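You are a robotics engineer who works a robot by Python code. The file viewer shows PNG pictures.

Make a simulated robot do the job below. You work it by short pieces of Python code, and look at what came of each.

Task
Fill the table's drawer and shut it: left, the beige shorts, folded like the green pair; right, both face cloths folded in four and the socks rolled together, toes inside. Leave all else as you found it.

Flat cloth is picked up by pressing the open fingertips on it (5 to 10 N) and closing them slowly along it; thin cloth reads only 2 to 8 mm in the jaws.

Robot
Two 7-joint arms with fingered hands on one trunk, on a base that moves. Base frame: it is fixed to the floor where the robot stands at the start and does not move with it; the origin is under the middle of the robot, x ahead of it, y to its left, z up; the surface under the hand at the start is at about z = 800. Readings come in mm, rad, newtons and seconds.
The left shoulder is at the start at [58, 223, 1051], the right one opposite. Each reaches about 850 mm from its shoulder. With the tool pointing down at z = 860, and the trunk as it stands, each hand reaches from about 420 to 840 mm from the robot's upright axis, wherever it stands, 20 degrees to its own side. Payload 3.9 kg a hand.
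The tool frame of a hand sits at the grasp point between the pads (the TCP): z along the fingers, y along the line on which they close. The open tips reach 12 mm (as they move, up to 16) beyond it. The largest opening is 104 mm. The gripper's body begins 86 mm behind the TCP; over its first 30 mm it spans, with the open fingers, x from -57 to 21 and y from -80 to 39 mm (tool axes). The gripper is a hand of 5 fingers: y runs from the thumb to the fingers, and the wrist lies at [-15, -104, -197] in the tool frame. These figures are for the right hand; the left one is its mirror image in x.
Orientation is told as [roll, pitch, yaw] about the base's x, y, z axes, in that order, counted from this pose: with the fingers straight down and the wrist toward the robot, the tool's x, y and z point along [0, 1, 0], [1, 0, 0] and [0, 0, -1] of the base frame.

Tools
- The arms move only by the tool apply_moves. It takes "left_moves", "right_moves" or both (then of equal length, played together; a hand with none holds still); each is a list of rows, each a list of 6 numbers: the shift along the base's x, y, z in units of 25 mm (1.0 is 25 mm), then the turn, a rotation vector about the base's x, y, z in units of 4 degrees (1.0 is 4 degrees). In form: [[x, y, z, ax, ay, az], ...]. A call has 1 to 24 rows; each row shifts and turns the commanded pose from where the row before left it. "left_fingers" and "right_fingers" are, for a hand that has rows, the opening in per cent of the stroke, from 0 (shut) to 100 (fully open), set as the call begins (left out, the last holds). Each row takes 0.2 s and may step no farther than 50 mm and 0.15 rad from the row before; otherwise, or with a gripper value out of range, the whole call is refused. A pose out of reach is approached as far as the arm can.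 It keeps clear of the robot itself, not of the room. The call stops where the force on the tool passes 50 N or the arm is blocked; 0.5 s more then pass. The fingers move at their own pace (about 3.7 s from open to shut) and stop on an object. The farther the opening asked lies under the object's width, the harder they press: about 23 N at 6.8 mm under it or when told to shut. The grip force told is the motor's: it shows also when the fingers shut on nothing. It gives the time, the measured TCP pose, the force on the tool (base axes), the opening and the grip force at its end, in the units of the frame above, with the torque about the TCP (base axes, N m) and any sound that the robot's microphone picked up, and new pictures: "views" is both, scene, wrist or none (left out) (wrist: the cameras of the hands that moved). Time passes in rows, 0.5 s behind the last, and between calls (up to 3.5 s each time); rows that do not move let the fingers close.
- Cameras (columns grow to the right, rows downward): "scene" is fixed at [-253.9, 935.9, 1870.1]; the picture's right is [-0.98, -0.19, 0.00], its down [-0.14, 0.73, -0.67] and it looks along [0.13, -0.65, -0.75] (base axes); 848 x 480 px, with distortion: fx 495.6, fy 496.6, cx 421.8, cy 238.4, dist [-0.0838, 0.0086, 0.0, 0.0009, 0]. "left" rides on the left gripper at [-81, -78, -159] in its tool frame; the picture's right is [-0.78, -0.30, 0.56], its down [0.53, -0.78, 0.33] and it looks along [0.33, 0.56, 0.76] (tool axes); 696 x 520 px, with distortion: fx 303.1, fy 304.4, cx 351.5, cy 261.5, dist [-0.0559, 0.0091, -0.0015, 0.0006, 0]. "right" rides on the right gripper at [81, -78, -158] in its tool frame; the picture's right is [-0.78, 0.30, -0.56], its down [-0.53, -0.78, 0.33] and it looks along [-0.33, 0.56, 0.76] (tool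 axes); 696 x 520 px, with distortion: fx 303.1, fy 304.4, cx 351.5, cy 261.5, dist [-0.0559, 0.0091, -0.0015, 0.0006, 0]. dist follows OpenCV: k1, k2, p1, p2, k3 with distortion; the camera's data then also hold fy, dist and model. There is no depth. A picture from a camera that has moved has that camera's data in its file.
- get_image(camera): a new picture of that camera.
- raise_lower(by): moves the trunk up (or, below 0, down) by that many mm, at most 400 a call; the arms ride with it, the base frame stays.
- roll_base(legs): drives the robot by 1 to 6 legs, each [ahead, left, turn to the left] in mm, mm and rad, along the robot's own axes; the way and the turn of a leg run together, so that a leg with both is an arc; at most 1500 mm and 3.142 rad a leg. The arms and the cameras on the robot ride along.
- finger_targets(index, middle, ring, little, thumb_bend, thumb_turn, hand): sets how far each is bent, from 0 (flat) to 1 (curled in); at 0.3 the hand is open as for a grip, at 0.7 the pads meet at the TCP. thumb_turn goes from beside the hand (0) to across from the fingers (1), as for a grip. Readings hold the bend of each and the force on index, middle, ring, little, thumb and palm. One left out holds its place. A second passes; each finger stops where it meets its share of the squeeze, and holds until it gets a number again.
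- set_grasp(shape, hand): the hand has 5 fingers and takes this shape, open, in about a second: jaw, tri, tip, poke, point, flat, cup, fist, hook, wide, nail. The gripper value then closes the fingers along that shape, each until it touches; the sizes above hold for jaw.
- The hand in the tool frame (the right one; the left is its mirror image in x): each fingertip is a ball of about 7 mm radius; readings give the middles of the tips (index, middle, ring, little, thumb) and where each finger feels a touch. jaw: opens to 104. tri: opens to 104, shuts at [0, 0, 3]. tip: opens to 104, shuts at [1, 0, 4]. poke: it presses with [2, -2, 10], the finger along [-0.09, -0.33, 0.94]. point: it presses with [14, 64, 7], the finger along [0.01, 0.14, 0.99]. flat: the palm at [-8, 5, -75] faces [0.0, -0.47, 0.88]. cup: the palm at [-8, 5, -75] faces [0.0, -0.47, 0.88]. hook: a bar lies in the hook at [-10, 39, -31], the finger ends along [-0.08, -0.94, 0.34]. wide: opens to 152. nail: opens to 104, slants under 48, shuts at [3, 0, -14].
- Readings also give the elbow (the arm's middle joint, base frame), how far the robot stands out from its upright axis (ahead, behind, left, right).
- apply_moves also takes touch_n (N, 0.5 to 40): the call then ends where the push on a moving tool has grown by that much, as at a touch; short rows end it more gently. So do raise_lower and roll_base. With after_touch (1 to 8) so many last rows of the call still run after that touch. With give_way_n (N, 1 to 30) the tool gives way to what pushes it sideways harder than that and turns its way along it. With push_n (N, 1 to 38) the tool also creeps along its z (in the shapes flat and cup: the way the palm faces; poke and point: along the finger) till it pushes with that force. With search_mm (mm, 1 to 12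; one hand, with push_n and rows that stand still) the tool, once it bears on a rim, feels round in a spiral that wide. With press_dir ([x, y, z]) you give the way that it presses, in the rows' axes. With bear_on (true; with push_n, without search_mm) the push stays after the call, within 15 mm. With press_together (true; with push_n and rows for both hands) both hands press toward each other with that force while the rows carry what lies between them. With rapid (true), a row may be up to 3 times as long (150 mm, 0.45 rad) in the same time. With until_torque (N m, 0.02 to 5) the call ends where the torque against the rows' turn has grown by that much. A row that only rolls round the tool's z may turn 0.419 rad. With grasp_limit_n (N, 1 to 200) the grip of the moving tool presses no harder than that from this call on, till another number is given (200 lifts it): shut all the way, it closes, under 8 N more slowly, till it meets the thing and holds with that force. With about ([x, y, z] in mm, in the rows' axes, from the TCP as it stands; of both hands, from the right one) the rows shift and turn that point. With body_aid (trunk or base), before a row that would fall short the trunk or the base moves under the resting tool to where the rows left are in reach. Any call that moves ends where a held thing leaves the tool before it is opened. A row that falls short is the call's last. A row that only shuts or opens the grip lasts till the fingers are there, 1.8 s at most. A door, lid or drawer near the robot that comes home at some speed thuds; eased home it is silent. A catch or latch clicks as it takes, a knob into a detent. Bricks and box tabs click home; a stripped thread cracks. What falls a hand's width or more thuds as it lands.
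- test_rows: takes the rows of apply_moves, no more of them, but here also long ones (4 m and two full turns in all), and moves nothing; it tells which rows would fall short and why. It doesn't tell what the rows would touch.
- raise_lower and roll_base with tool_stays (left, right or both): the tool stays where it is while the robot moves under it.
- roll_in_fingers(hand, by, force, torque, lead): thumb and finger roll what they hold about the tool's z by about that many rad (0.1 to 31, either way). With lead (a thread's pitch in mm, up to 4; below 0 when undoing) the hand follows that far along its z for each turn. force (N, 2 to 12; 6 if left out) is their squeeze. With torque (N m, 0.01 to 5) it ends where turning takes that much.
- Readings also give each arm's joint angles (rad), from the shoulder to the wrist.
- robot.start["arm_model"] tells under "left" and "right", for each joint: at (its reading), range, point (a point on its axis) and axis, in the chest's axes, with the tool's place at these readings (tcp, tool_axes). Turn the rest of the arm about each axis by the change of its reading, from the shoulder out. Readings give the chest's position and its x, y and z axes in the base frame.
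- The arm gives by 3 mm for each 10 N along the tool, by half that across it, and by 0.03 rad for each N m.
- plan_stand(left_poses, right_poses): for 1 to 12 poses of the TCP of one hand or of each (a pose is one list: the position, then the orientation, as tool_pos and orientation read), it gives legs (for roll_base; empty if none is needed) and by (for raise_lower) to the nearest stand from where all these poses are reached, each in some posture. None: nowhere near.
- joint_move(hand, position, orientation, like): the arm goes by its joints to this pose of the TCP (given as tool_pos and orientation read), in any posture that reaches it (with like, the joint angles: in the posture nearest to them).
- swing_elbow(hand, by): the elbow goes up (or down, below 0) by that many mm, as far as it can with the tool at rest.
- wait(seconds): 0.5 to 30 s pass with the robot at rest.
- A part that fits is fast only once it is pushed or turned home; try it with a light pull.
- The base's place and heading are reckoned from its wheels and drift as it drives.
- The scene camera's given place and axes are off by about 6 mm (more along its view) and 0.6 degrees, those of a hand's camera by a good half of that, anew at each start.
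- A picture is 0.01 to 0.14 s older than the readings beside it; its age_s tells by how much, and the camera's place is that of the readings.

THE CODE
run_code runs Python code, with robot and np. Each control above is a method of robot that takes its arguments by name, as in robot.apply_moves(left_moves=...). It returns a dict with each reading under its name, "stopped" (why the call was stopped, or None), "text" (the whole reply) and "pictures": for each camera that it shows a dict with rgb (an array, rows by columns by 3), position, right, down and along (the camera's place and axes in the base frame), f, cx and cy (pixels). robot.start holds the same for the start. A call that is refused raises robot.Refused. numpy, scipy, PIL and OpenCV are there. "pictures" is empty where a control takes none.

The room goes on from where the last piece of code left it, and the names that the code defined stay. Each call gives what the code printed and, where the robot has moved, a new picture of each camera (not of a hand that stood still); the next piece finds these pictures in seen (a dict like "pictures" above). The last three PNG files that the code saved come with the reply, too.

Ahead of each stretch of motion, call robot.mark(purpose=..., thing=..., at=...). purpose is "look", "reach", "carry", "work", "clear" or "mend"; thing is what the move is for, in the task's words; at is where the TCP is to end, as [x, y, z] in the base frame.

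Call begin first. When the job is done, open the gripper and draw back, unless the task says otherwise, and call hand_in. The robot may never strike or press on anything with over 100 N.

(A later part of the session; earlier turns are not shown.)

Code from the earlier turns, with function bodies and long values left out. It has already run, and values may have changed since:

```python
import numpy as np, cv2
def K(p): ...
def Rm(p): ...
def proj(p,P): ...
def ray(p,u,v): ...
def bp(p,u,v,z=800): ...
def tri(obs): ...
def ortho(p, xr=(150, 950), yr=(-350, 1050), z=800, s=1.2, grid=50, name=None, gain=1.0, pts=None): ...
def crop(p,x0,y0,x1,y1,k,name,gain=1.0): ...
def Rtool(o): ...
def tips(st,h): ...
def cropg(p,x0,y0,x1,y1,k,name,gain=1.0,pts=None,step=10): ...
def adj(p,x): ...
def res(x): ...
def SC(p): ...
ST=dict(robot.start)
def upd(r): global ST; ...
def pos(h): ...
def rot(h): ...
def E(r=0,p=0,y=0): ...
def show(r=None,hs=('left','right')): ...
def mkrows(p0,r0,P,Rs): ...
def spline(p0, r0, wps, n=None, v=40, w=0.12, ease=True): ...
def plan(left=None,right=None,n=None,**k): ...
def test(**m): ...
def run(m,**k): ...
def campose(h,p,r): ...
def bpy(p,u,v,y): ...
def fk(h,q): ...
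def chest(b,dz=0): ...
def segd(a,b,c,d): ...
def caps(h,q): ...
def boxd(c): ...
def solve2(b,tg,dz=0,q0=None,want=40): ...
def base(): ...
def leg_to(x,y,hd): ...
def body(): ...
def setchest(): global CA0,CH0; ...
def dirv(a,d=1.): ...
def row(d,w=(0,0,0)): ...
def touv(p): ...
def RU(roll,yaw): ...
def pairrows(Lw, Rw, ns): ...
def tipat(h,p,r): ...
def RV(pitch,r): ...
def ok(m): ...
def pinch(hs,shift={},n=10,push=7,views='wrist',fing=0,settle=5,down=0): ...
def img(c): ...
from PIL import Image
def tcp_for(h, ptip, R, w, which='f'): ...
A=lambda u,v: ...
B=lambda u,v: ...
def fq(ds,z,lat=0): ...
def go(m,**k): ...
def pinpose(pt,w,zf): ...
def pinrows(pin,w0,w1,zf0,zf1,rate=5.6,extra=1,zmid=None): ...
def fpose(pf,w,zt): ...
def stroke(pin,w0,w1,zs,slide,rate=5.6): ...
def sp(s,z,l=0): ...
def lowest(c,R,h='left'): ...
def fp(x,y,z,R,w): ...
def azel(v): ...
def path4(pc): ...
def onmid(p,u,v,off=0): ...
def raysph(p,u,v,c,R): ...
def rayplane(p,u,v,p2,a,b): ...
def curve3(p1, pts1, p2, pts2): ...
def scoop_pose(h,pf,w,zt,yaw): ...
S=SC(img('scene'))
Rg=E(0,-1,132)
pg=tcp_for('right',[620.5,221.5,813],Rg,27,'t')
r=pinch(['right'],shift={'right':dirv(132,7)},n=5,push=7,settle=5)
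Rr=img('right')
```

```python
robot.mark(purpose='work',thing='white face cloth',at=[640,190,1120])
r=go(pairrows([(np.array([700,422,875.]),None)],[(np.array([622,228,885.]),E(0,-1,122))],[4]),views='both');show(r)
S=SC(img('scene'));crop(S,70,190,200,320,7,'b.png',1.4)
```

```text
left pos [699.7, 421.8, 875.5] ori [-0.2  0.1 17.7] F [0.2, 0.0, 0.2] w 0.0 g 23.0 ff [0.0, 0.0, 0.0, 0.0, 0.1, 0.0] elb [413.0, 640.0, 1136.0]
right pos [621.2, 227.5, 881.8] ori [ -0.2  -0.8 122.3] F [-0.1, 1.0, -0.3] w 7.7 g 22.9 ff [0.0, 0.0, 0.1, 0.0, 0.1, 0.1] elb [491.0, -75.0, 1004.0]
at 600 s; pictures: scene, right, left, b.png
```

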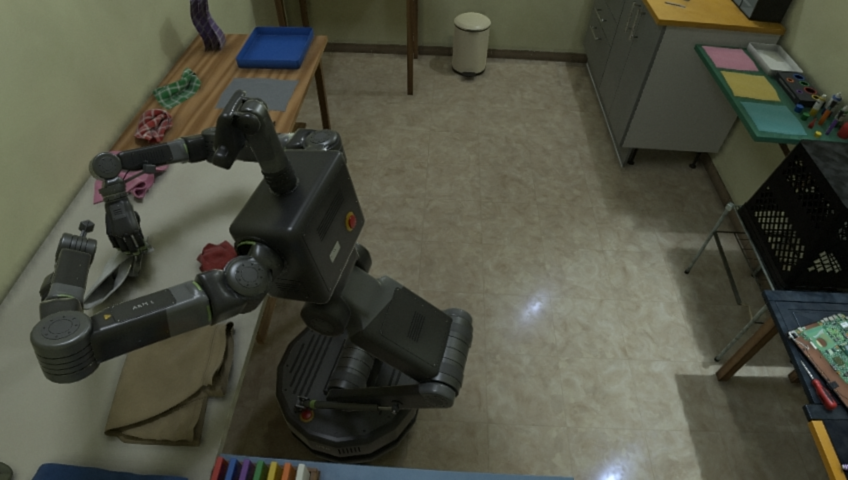

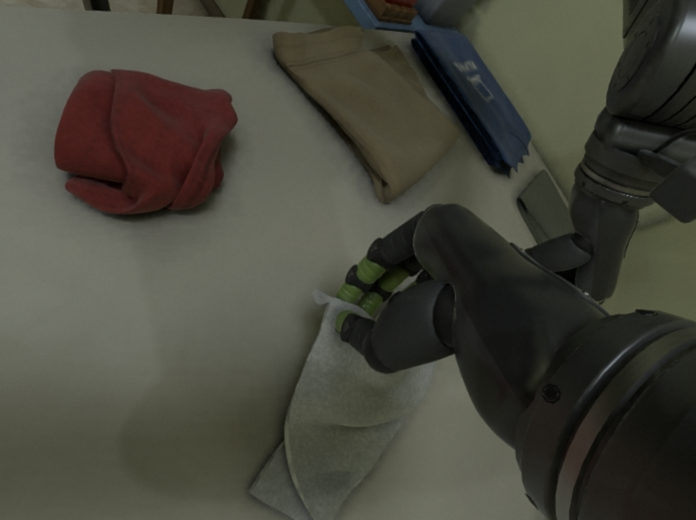

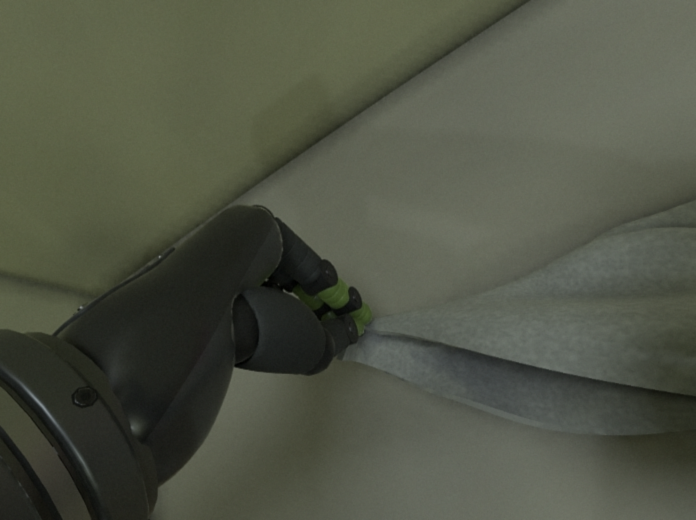

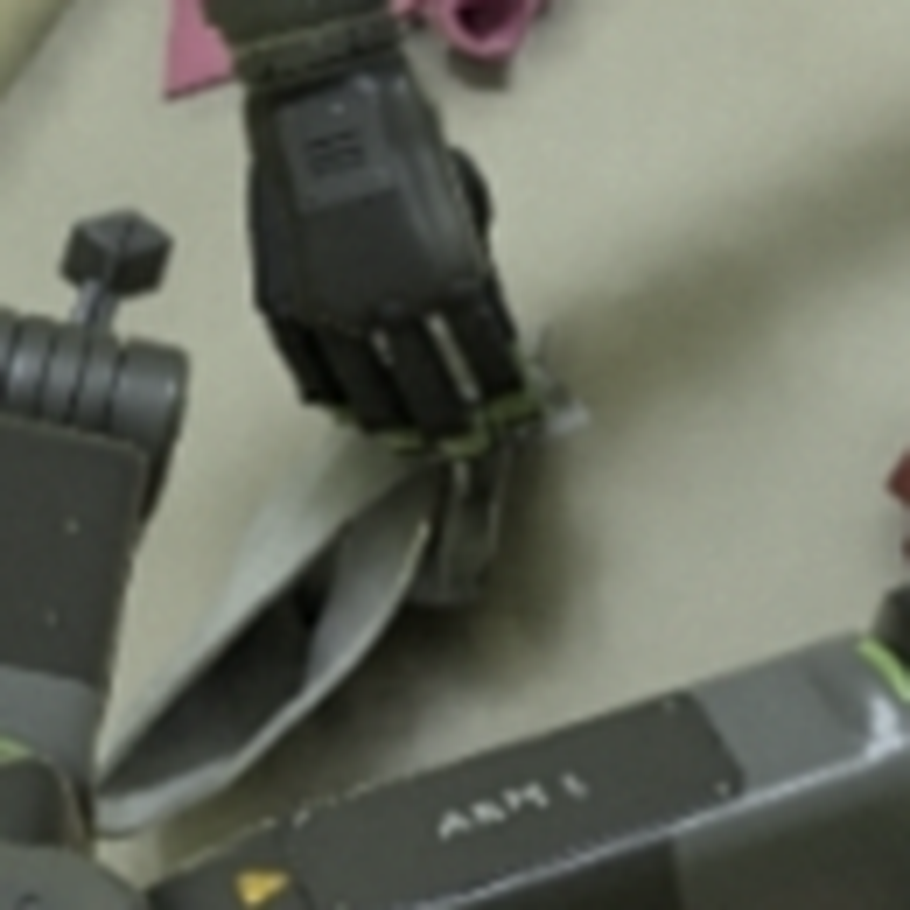

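```python
L=img('left');crop(L,330,180,696,460,2.8,'a.png',1.7)
ps=[(70+x/7,190+y/7) for x,y in [(120,830),(170,810),(240,770),(290,720),(340,670),(380,610),(410,560),(425,520)]]
for o in curve3(L,[(420,390),(480,413),(540,430),(600,435),(650,432),(692,424)],S,ps): print(o)
print(tips(ST,'right').round())
```

```text
(array([656., 399., 838.]), 0.1)
(array([642., 364., 844.]), 0.1)
(array([633., 336., 852.]), 0.1)
(array([631., 313., 856.]), 0.0)
(array([632., 296., 861.]), 0.0)
(array([636., 286., 856.]), 4.5)
[[610. 234. 878.]
 [625. 243. 878.]
 [641. 249. 881.]
 [654. 255. 894.]
 [625. 221. 881.]]
at 600 s; pictures: a.png
```

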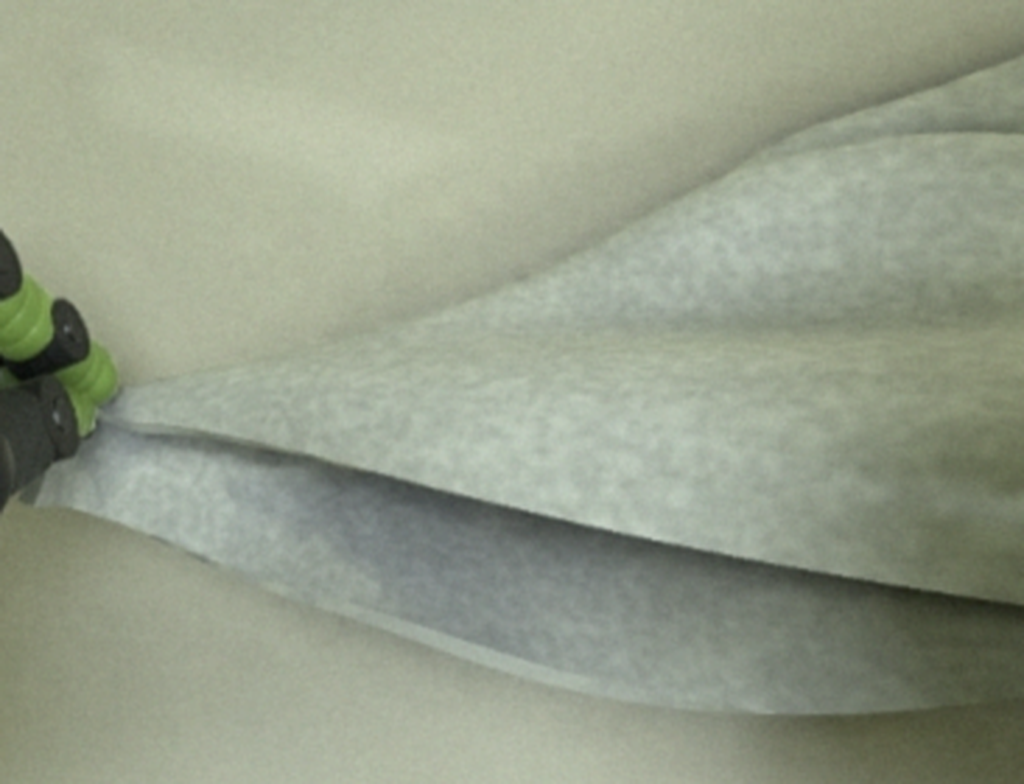

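```python
print(ST['right_bend'])
robot.mark(purpose='mend',thing='white face cloth',at=[621,228,882])
r=upd(robot.finger_targets(ring=0.45,little=0.45,hand='right'));show(r,['right']);print(ST['right_bend'],tips(ST,'right').round())
S=SC(img('scene'));crop(S,70,190,200,320,7,'b.png',1.4)
Image.fromarray(img('right')['rgb']).save('a.png')
```

```text
[0.68, 0.67, 0.69, 0.71, 0.67, 1.0]
right pos [621.5, 227.9, 881.5] ori [ -0.2  -0.8 122.3] F [-0.3, 0.8, -0.3] w 2.8 g 0.1 ff [0.0, 0.0, 0.0, 0.0, 0.0, 0.0] elb [491.0, -74.0, 1004.0]
[0.68, 0.66, 0.46, 0.5, 0.66, 1.0] [[611. 233. 877.]
 [624. 244. 877.]
 [624. 274. 881.]
 [638. 279. 893.]
 [626. 222. 880.]]
at 601 s; pictures: scene, right, b.png, a.png
```

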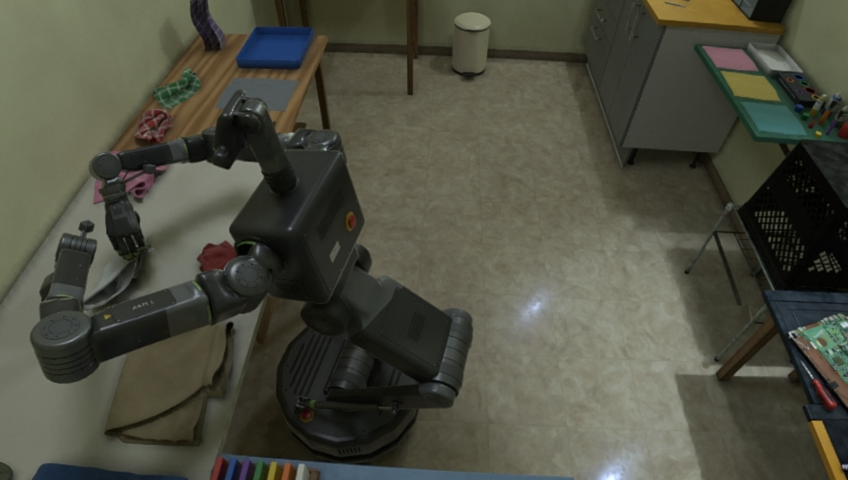

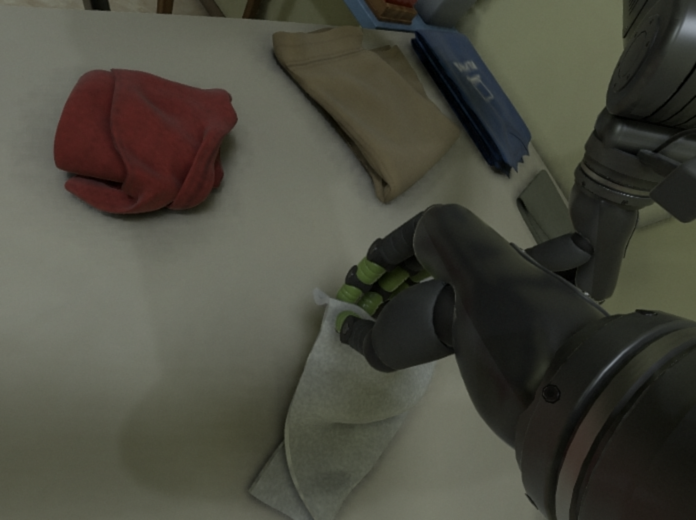

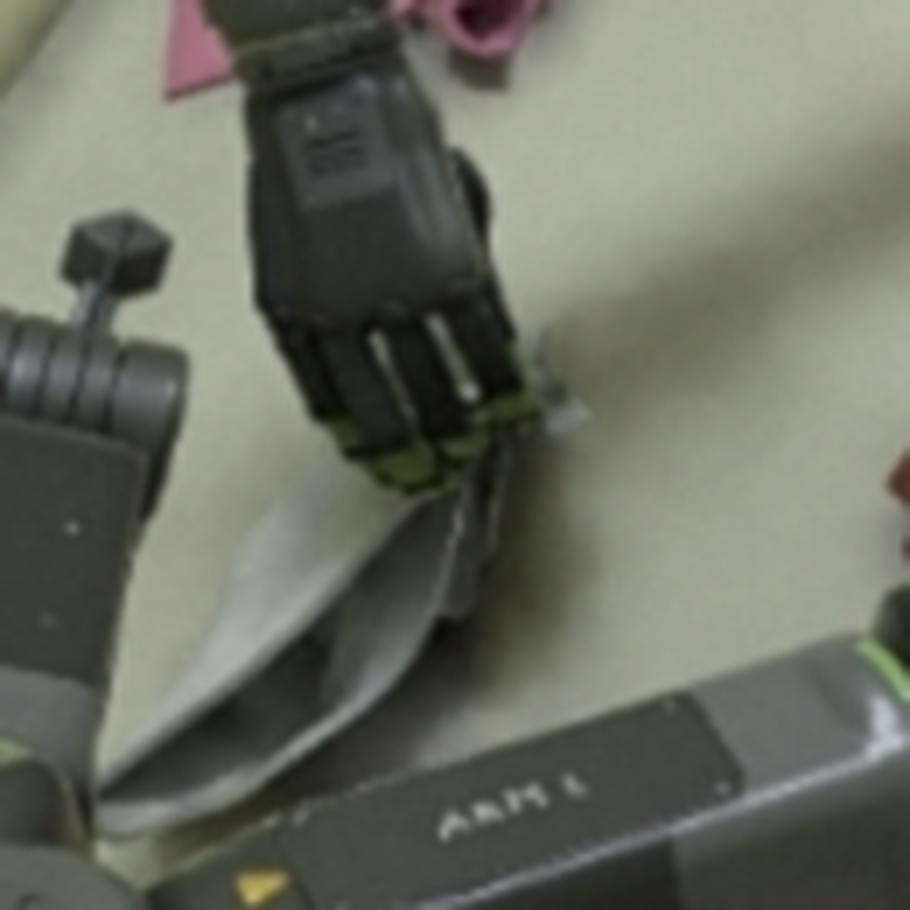

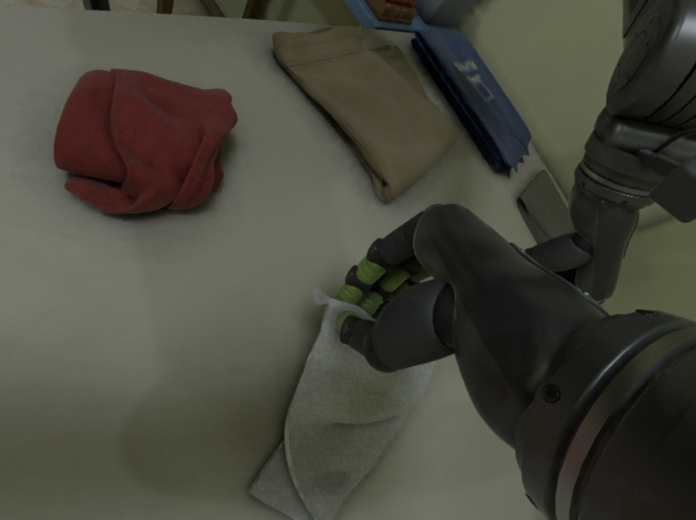

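```python
r=upd(robot.finger_targets(middle=0.45,index=0.72,thumb_bend=0.72,hand='right'));show(r,['right']);print(ST['right_bend'],tips(ST,'right').round())
S=SC(img('scene'));crop(S,70,190,200,320,7,'b.png',1.4)
crop(img('right'),220,220,460,520,3,'a.png',1.9)
```

```text
right pos [621.5, 227.9, 881.6] ori [ -0.2  -0.8 122.3] F [-0.5, 0.8, -0.4] w 2.9 g 0.0 ff [0.0, 0.1, 0.0, 0.1, 0.0, 0.0] elb [491.0, -74.0, 1004.0]
[0.7, 0.45, 0.45, 0.45, 0.71, 1.0] [[611. 232. 878.]
 [610. 267. 878.]
 [622. 276. 882.]
 [635. 287. 894.]
 [626. 222. 878.]]
at 603 s; pictures: scene, b.png, a.png
```

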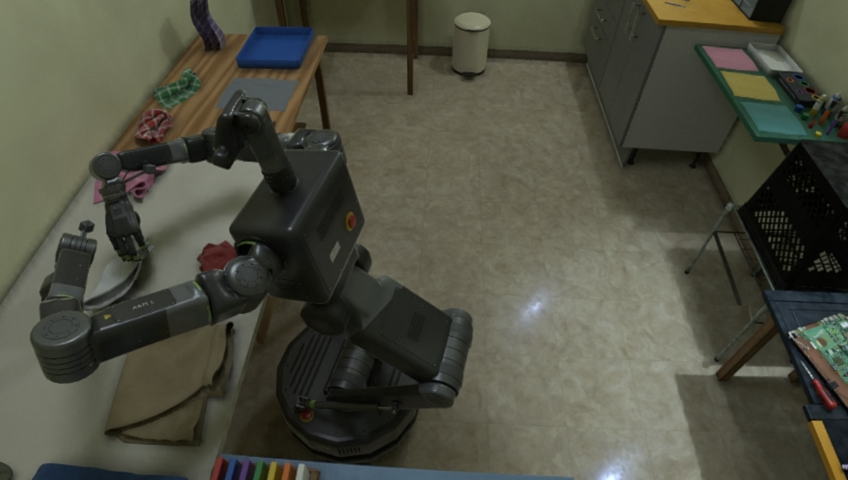

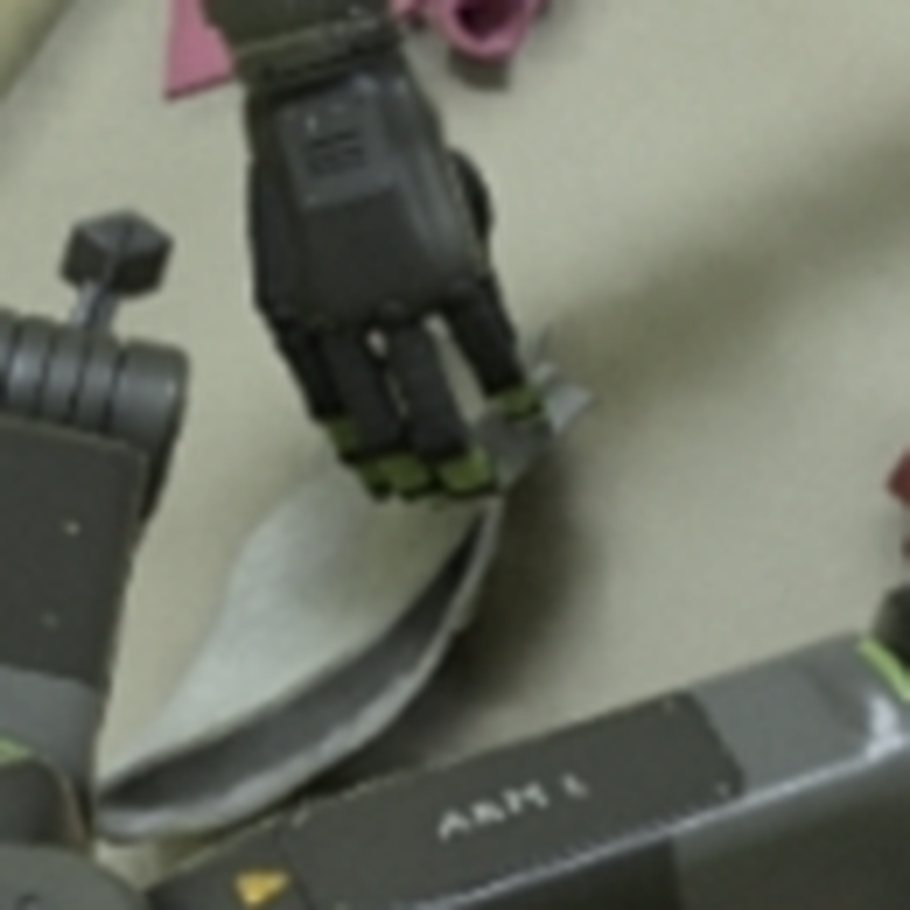

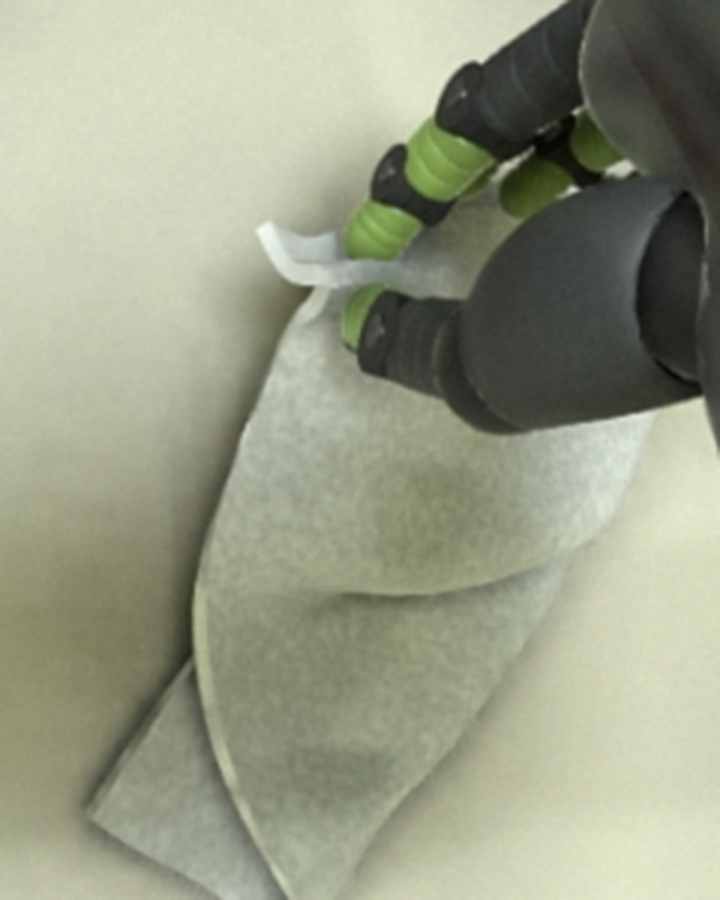

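```python
r=go(pairrows([(np.array([690,425,915.]),None)],[(np.array([630,205,935.]),E(0,-1,115))],[5]),views='both');show(r)
S=SC(img('scene'));crop(S,60,170,200,320,6.5,'b.png',1.4)
```

```text
left pos [690.1, 424.5, 914.8] ori [-0.3  0.  17.6] F [-0.2, -1.3, 0.4] w 0.0 g 22.8 ff [0.0, 0.0, 0.0, 0.0, 0.0, 0.0] elb [400.0, 646.0, 1146.0]
right pos [630.2, 204.7, 935.2] ori [  0.3  -0.9 114.8] F [0.3, 2.3, -0.6] w 2.9 g 0.2 ff [0.0, 0.1, 0.0, 0.1, 0.1, 0.0] elb [491.0, -96.0, 1033.0]
at 604 s; pictures: scene, right, left, b.png
```

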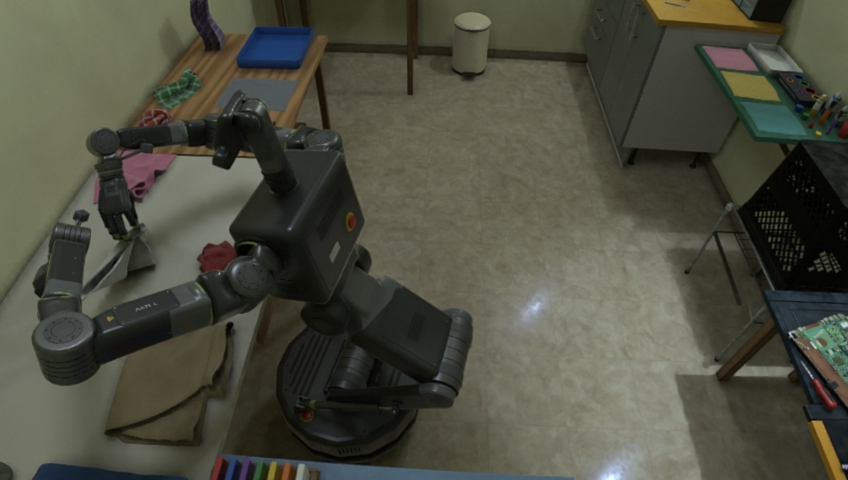

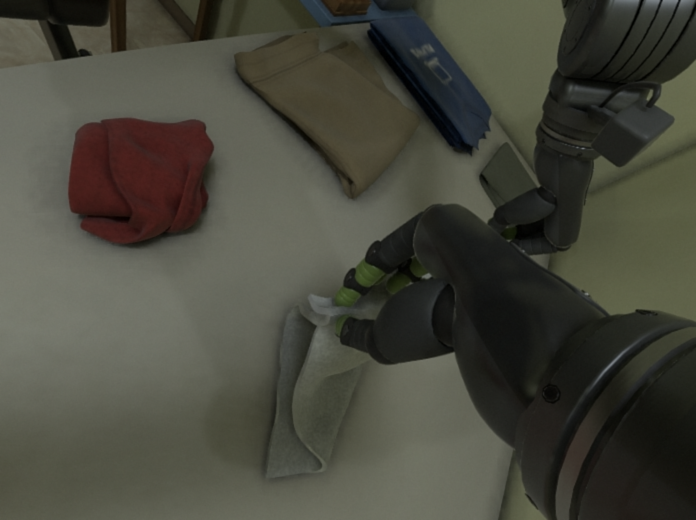

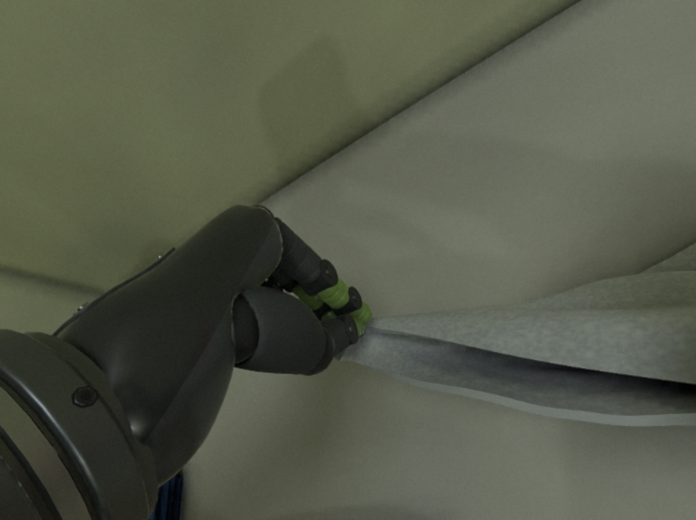

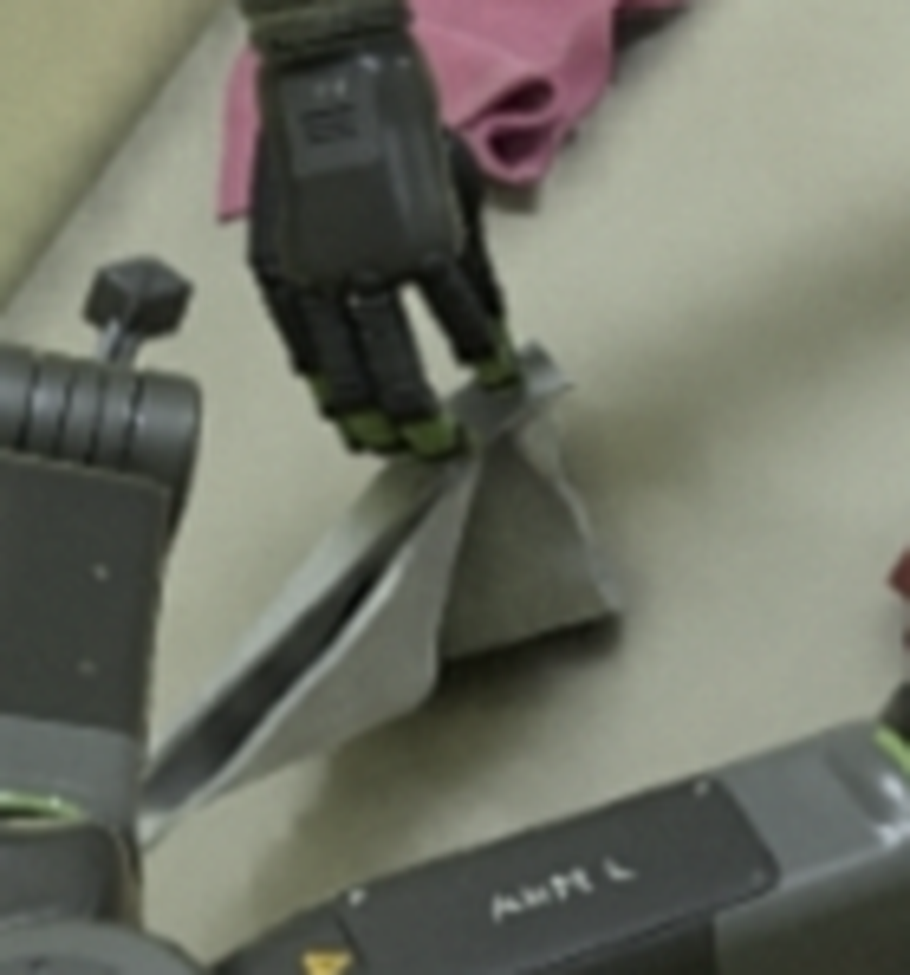

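```python
r=go(pairrows([(np.array([688,420,945.]),None)],[(np.array([632,213,965.]),None)],[3]));show(r)
print(ST['right_bend'],np.array(ST['right_fingertips'])[[0,4]])
r=upd(robot.finger_targets(index=0.655,thumb_bend=0.655,hand='right'));print(ST['right_bend'],np.array(ST['right_fingertips'])[[0,4]],r['stopped'])
S=SC(img('scene'));crop(S,60,170,200,320,6.5,'b.png',1.4)
crop(img('right'),220,220,460,520,3,'a.png',1.9)
```

```text
left pos [688.3, 420.3, 945.8] ori [-0.2  0.1 17.6] F [0.0, 0.0, 0.3] w 0.0 g 22.7 ff [0.0, 0.0, 0.0, 0.0, 0.0, 0.0] elb [397.0, 643.0, 1159.0]
right pos [631.9, 213.4, 964.7] ori [  0.4  -0.9 114.9] F [-0.2, 0.7, -0.5] w 2.8 g 0.1 ff [0.0, 0.0, 0.1, 0.0, 0.0, 0.0] elb [492.0, -81.0, 1052.0]
[0.7, 0.45, 0.45, 0.45, 0.72, 1.0] [[ 6.4  8.7  3.7]
 [-1.  -7.3  3.2]]
[0.64, 0.45, 0.45, 0.45, 0.66, 1.0] [[  5.7  14.1   3.8]
 [ -1.6 -14.1   2.4]] None
at 607 s; pictures: scene, right, left, b.png, a.png
```

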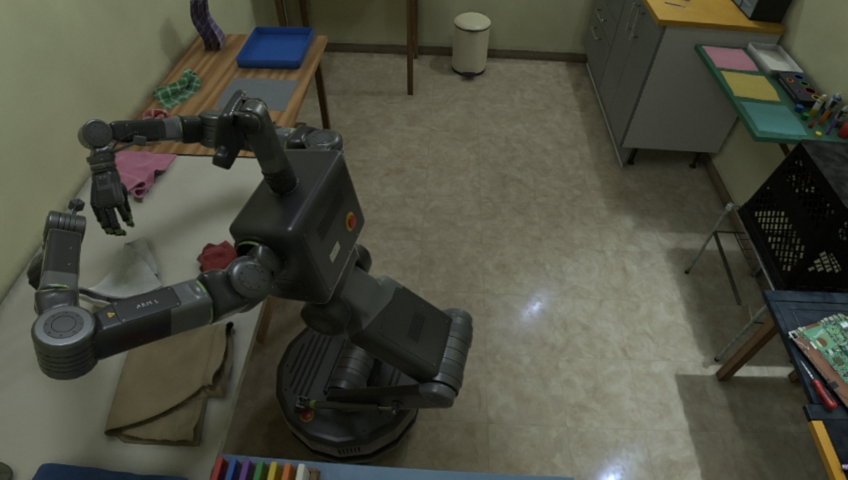

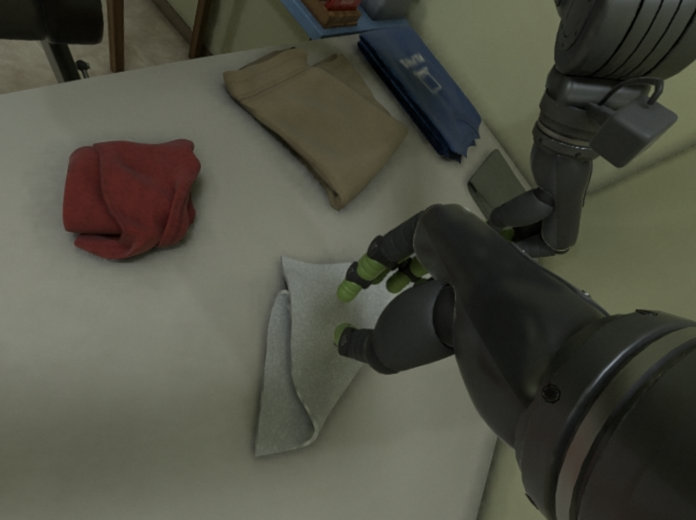

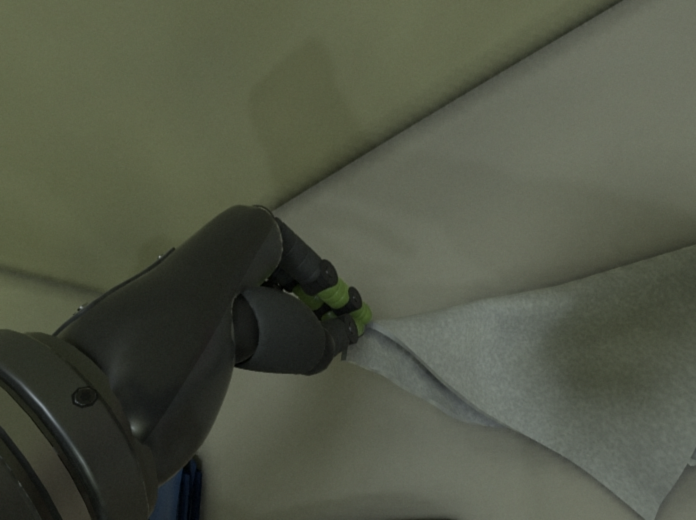

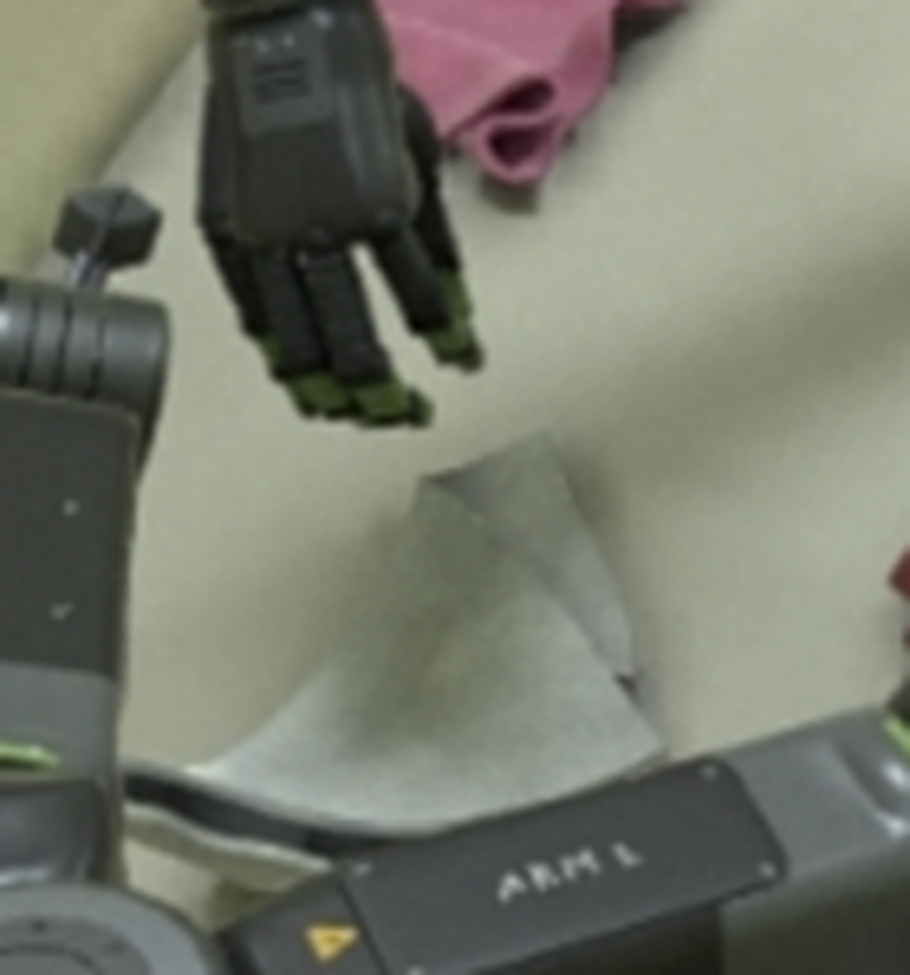

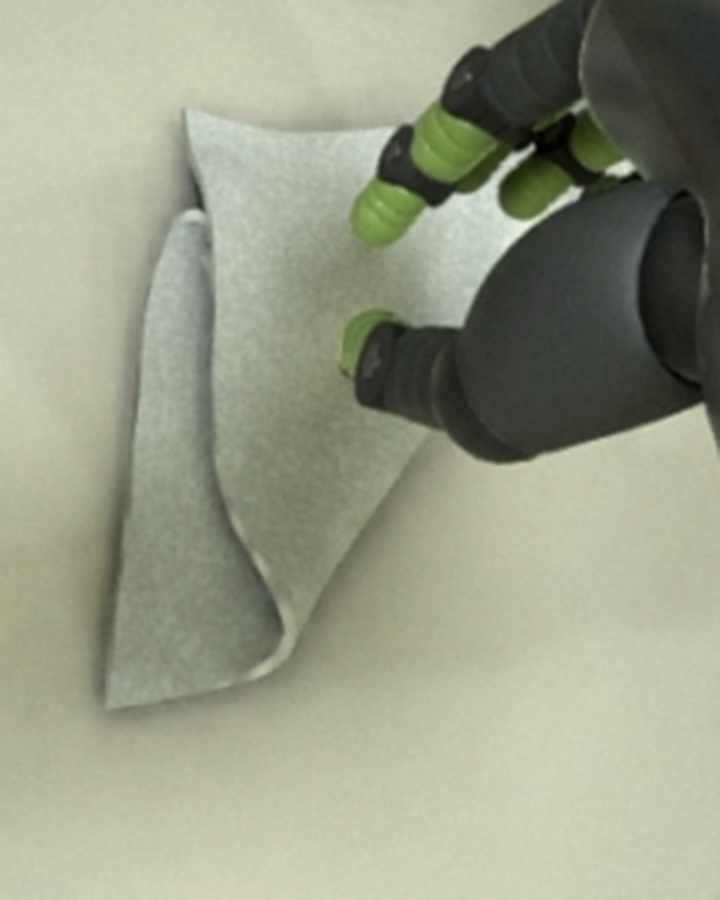

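```python
Rr=img('right');L=img('left')
ortho(Rr,(520,760),(100,380),806,3.4,name='a.png',gain=1.6)
ortho(L,(520,760),(180,460),806,3.4,name='b.png',gain=1.6)
print(tri([(Rr,282,256),(L,655,519)]))
```

```text
(array([561.18839381, 290.56203625, 815.13402106]), [0.9316272111010476, 0.931627211101268])
at 607 s; pictures: a.png, b.png
```

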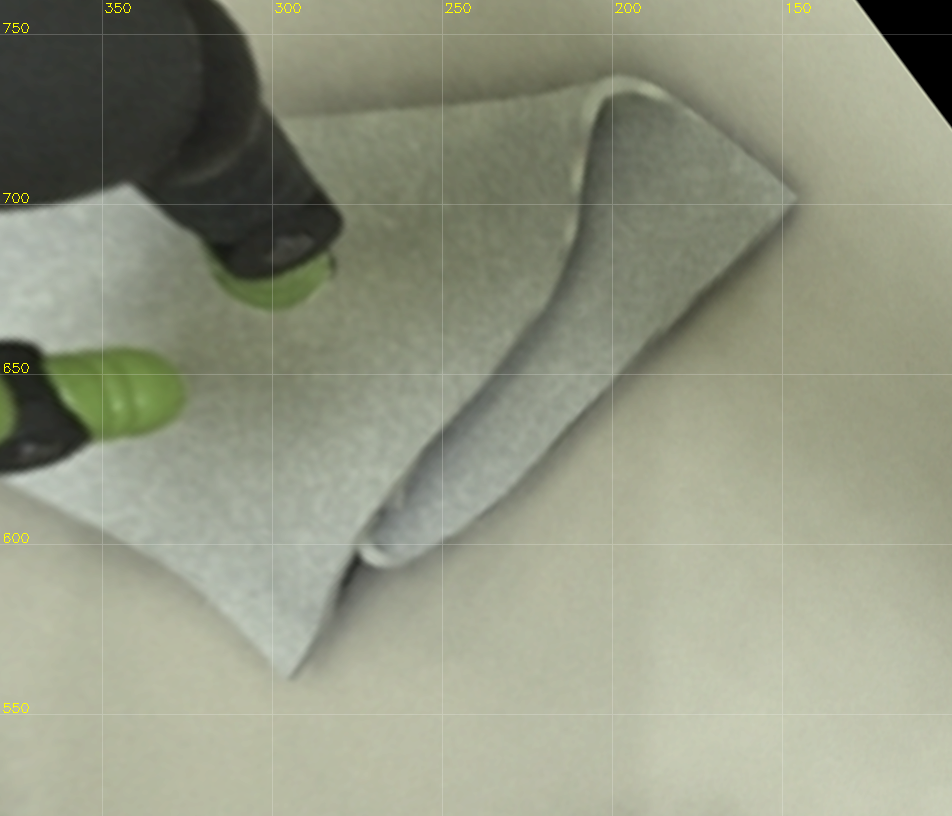

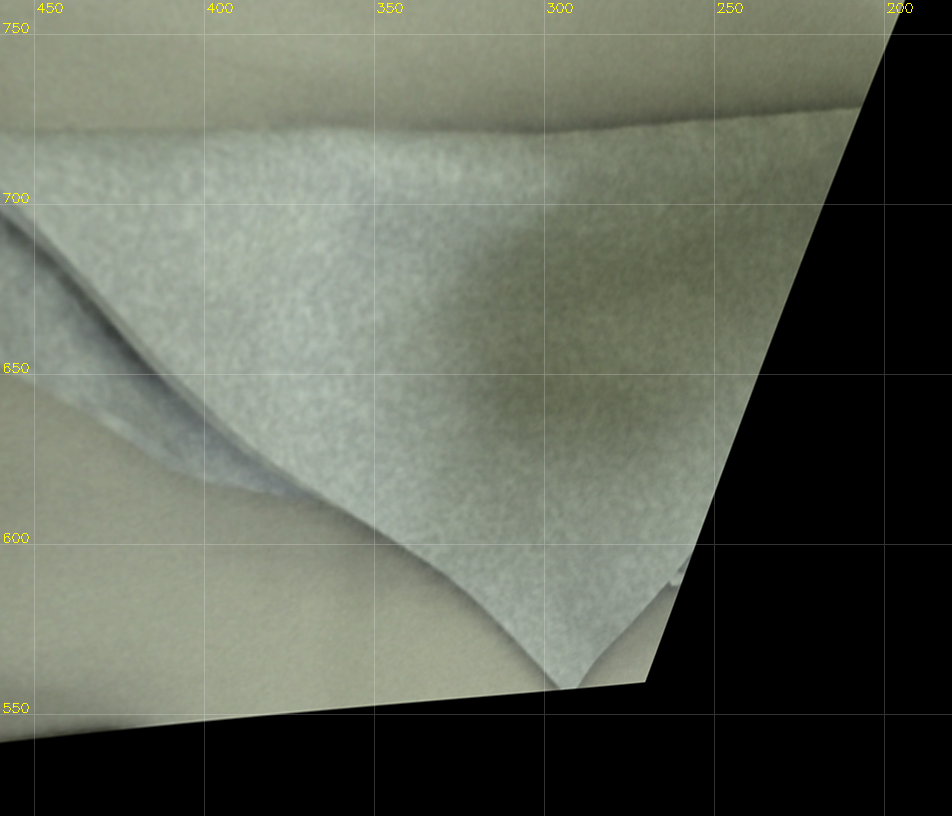

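```python
robot.mark(purpose='mend',thing='white face cloth',at=[735,270,1150])
Lw=[(np.array([705,370,1040.]),E(3,2,16)),(np.array([735,270,1150.]),E(8,4,14))]
Rw=[(np.array([570,150,975.]),E(-25,0,108)),(np.array([545,130,985.]),E(-45,0,102))]
r=go(pairrows(Lw,Rw,[6,6]),right_fingers=45,views='both');show(r)
L=img('left');Rr=img('right')
crop(L,340,240,660,460,3.2,'a.png',1.6);crop(Rr,120,0,480,360,2.8,'b.png',1.6)
```

```text
left pos [735.0, 268.3, 1150.0] ori [ 8.   3.8 14. ] F [0.4, 0.1, 0.0] w 0.0 g 22.7 ff [0.0, 0.1, 0.1, 0.0, 0.1, 0.0] elb [453.0, 446.0, 1257.0]
right pos [544.9, 129.0, 985.4] ori [-4.500e+01 -1.000e-01  1.023e+02] F [-0.3, 0.8, 0.1] w 45.4 g 0.1 ff [0.0, 0.0, 0.0, 0.0, 0.0, 0.0] elb [400.0, -272.0, 1009.0]
at 611 s; pictures: scene, right, left, a.png, b.png
```

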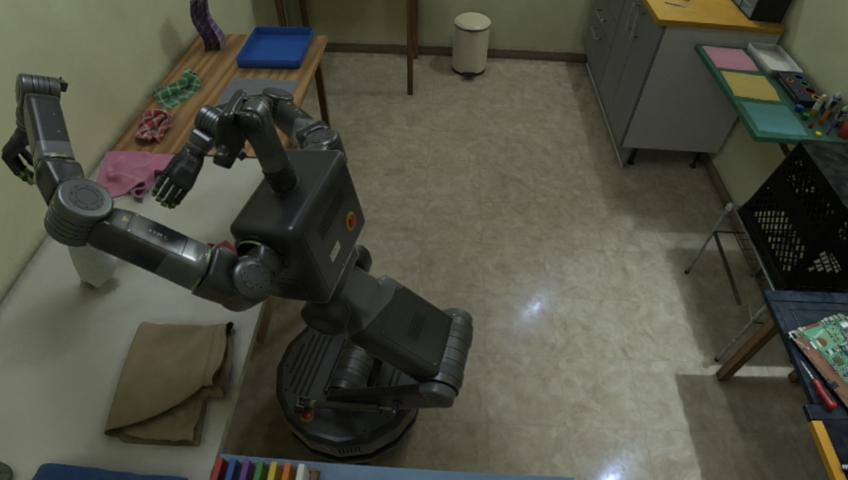

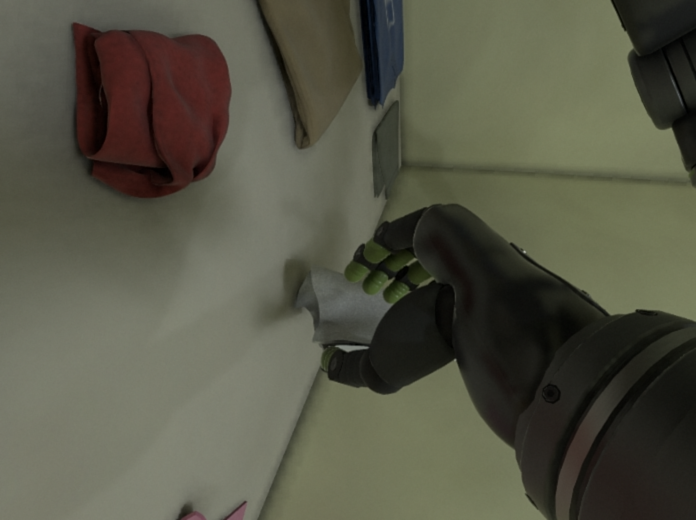

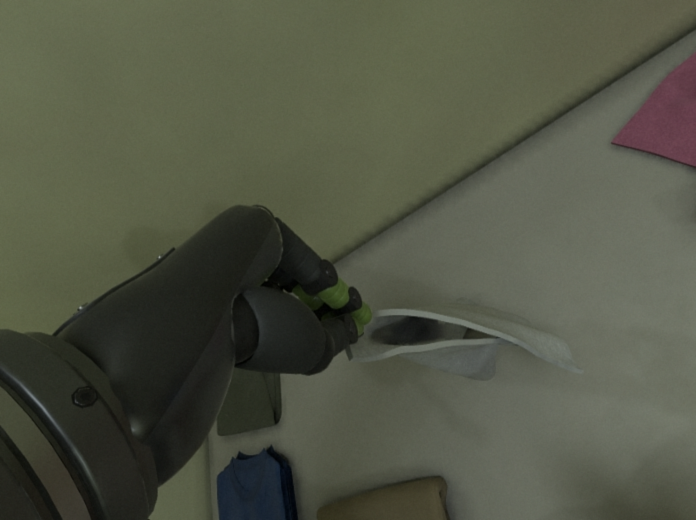

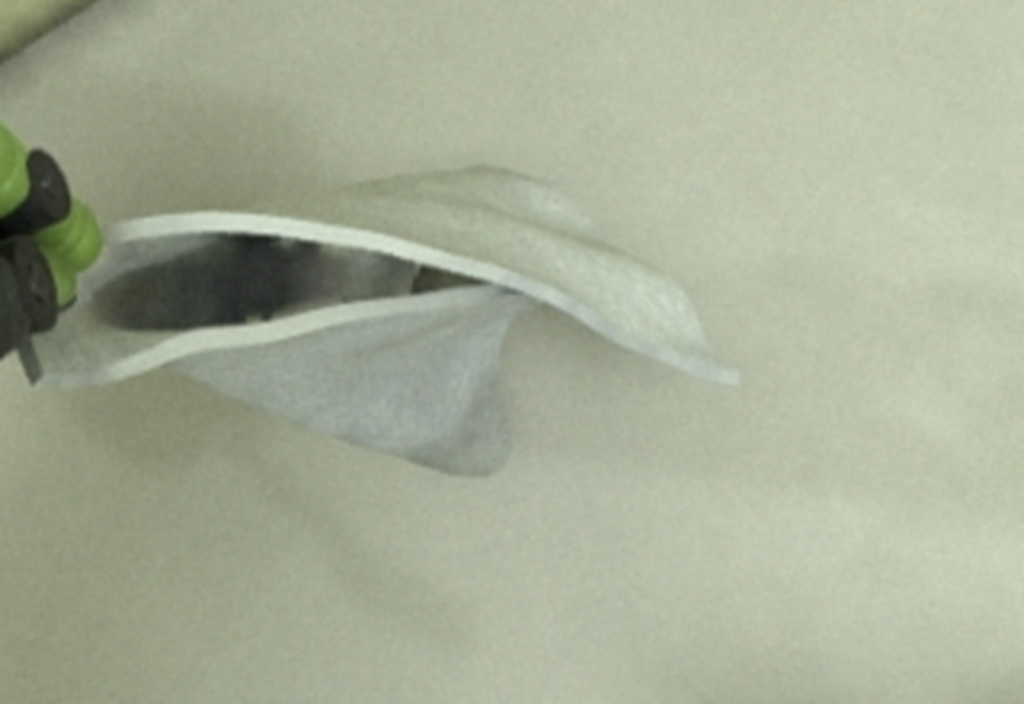

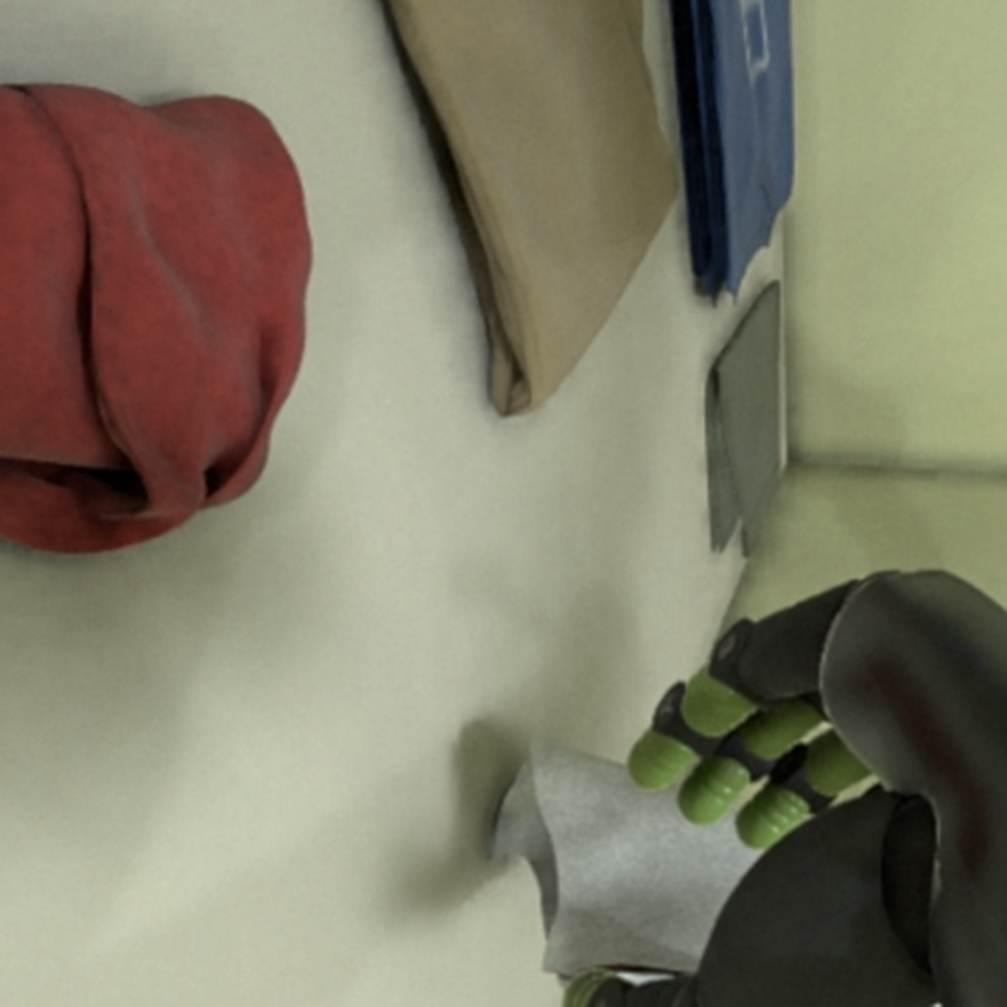

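```python
def settle(cam='left',n=40,box=(340,240,660,460)):
    prev=None;k=0
    for i in range(n):
        p=img(cam);a=cv2.GaussianBlur(p['rgb'][box[1]:box[3],box[0]:box[2]].astype(np.float32).mean(2),(0,0),1.5)
        if prev is not None:
            d=int((np.abs(a-prev)>8).sum());k=k+1 if d<15 else 0
            if k>=3: break
        prev=a
    print('pictures',i+1,'last diff',d);return p
L=settle();Rr=img('right')
crop(L,440,280,620,400,5.5,'a.png',1.6);crop(Rr,270,240,420,400,6,'b.png',1.8)
```

```text
pictures 16 last diff 0
at 615 s; pictures: a.png, b.png
```

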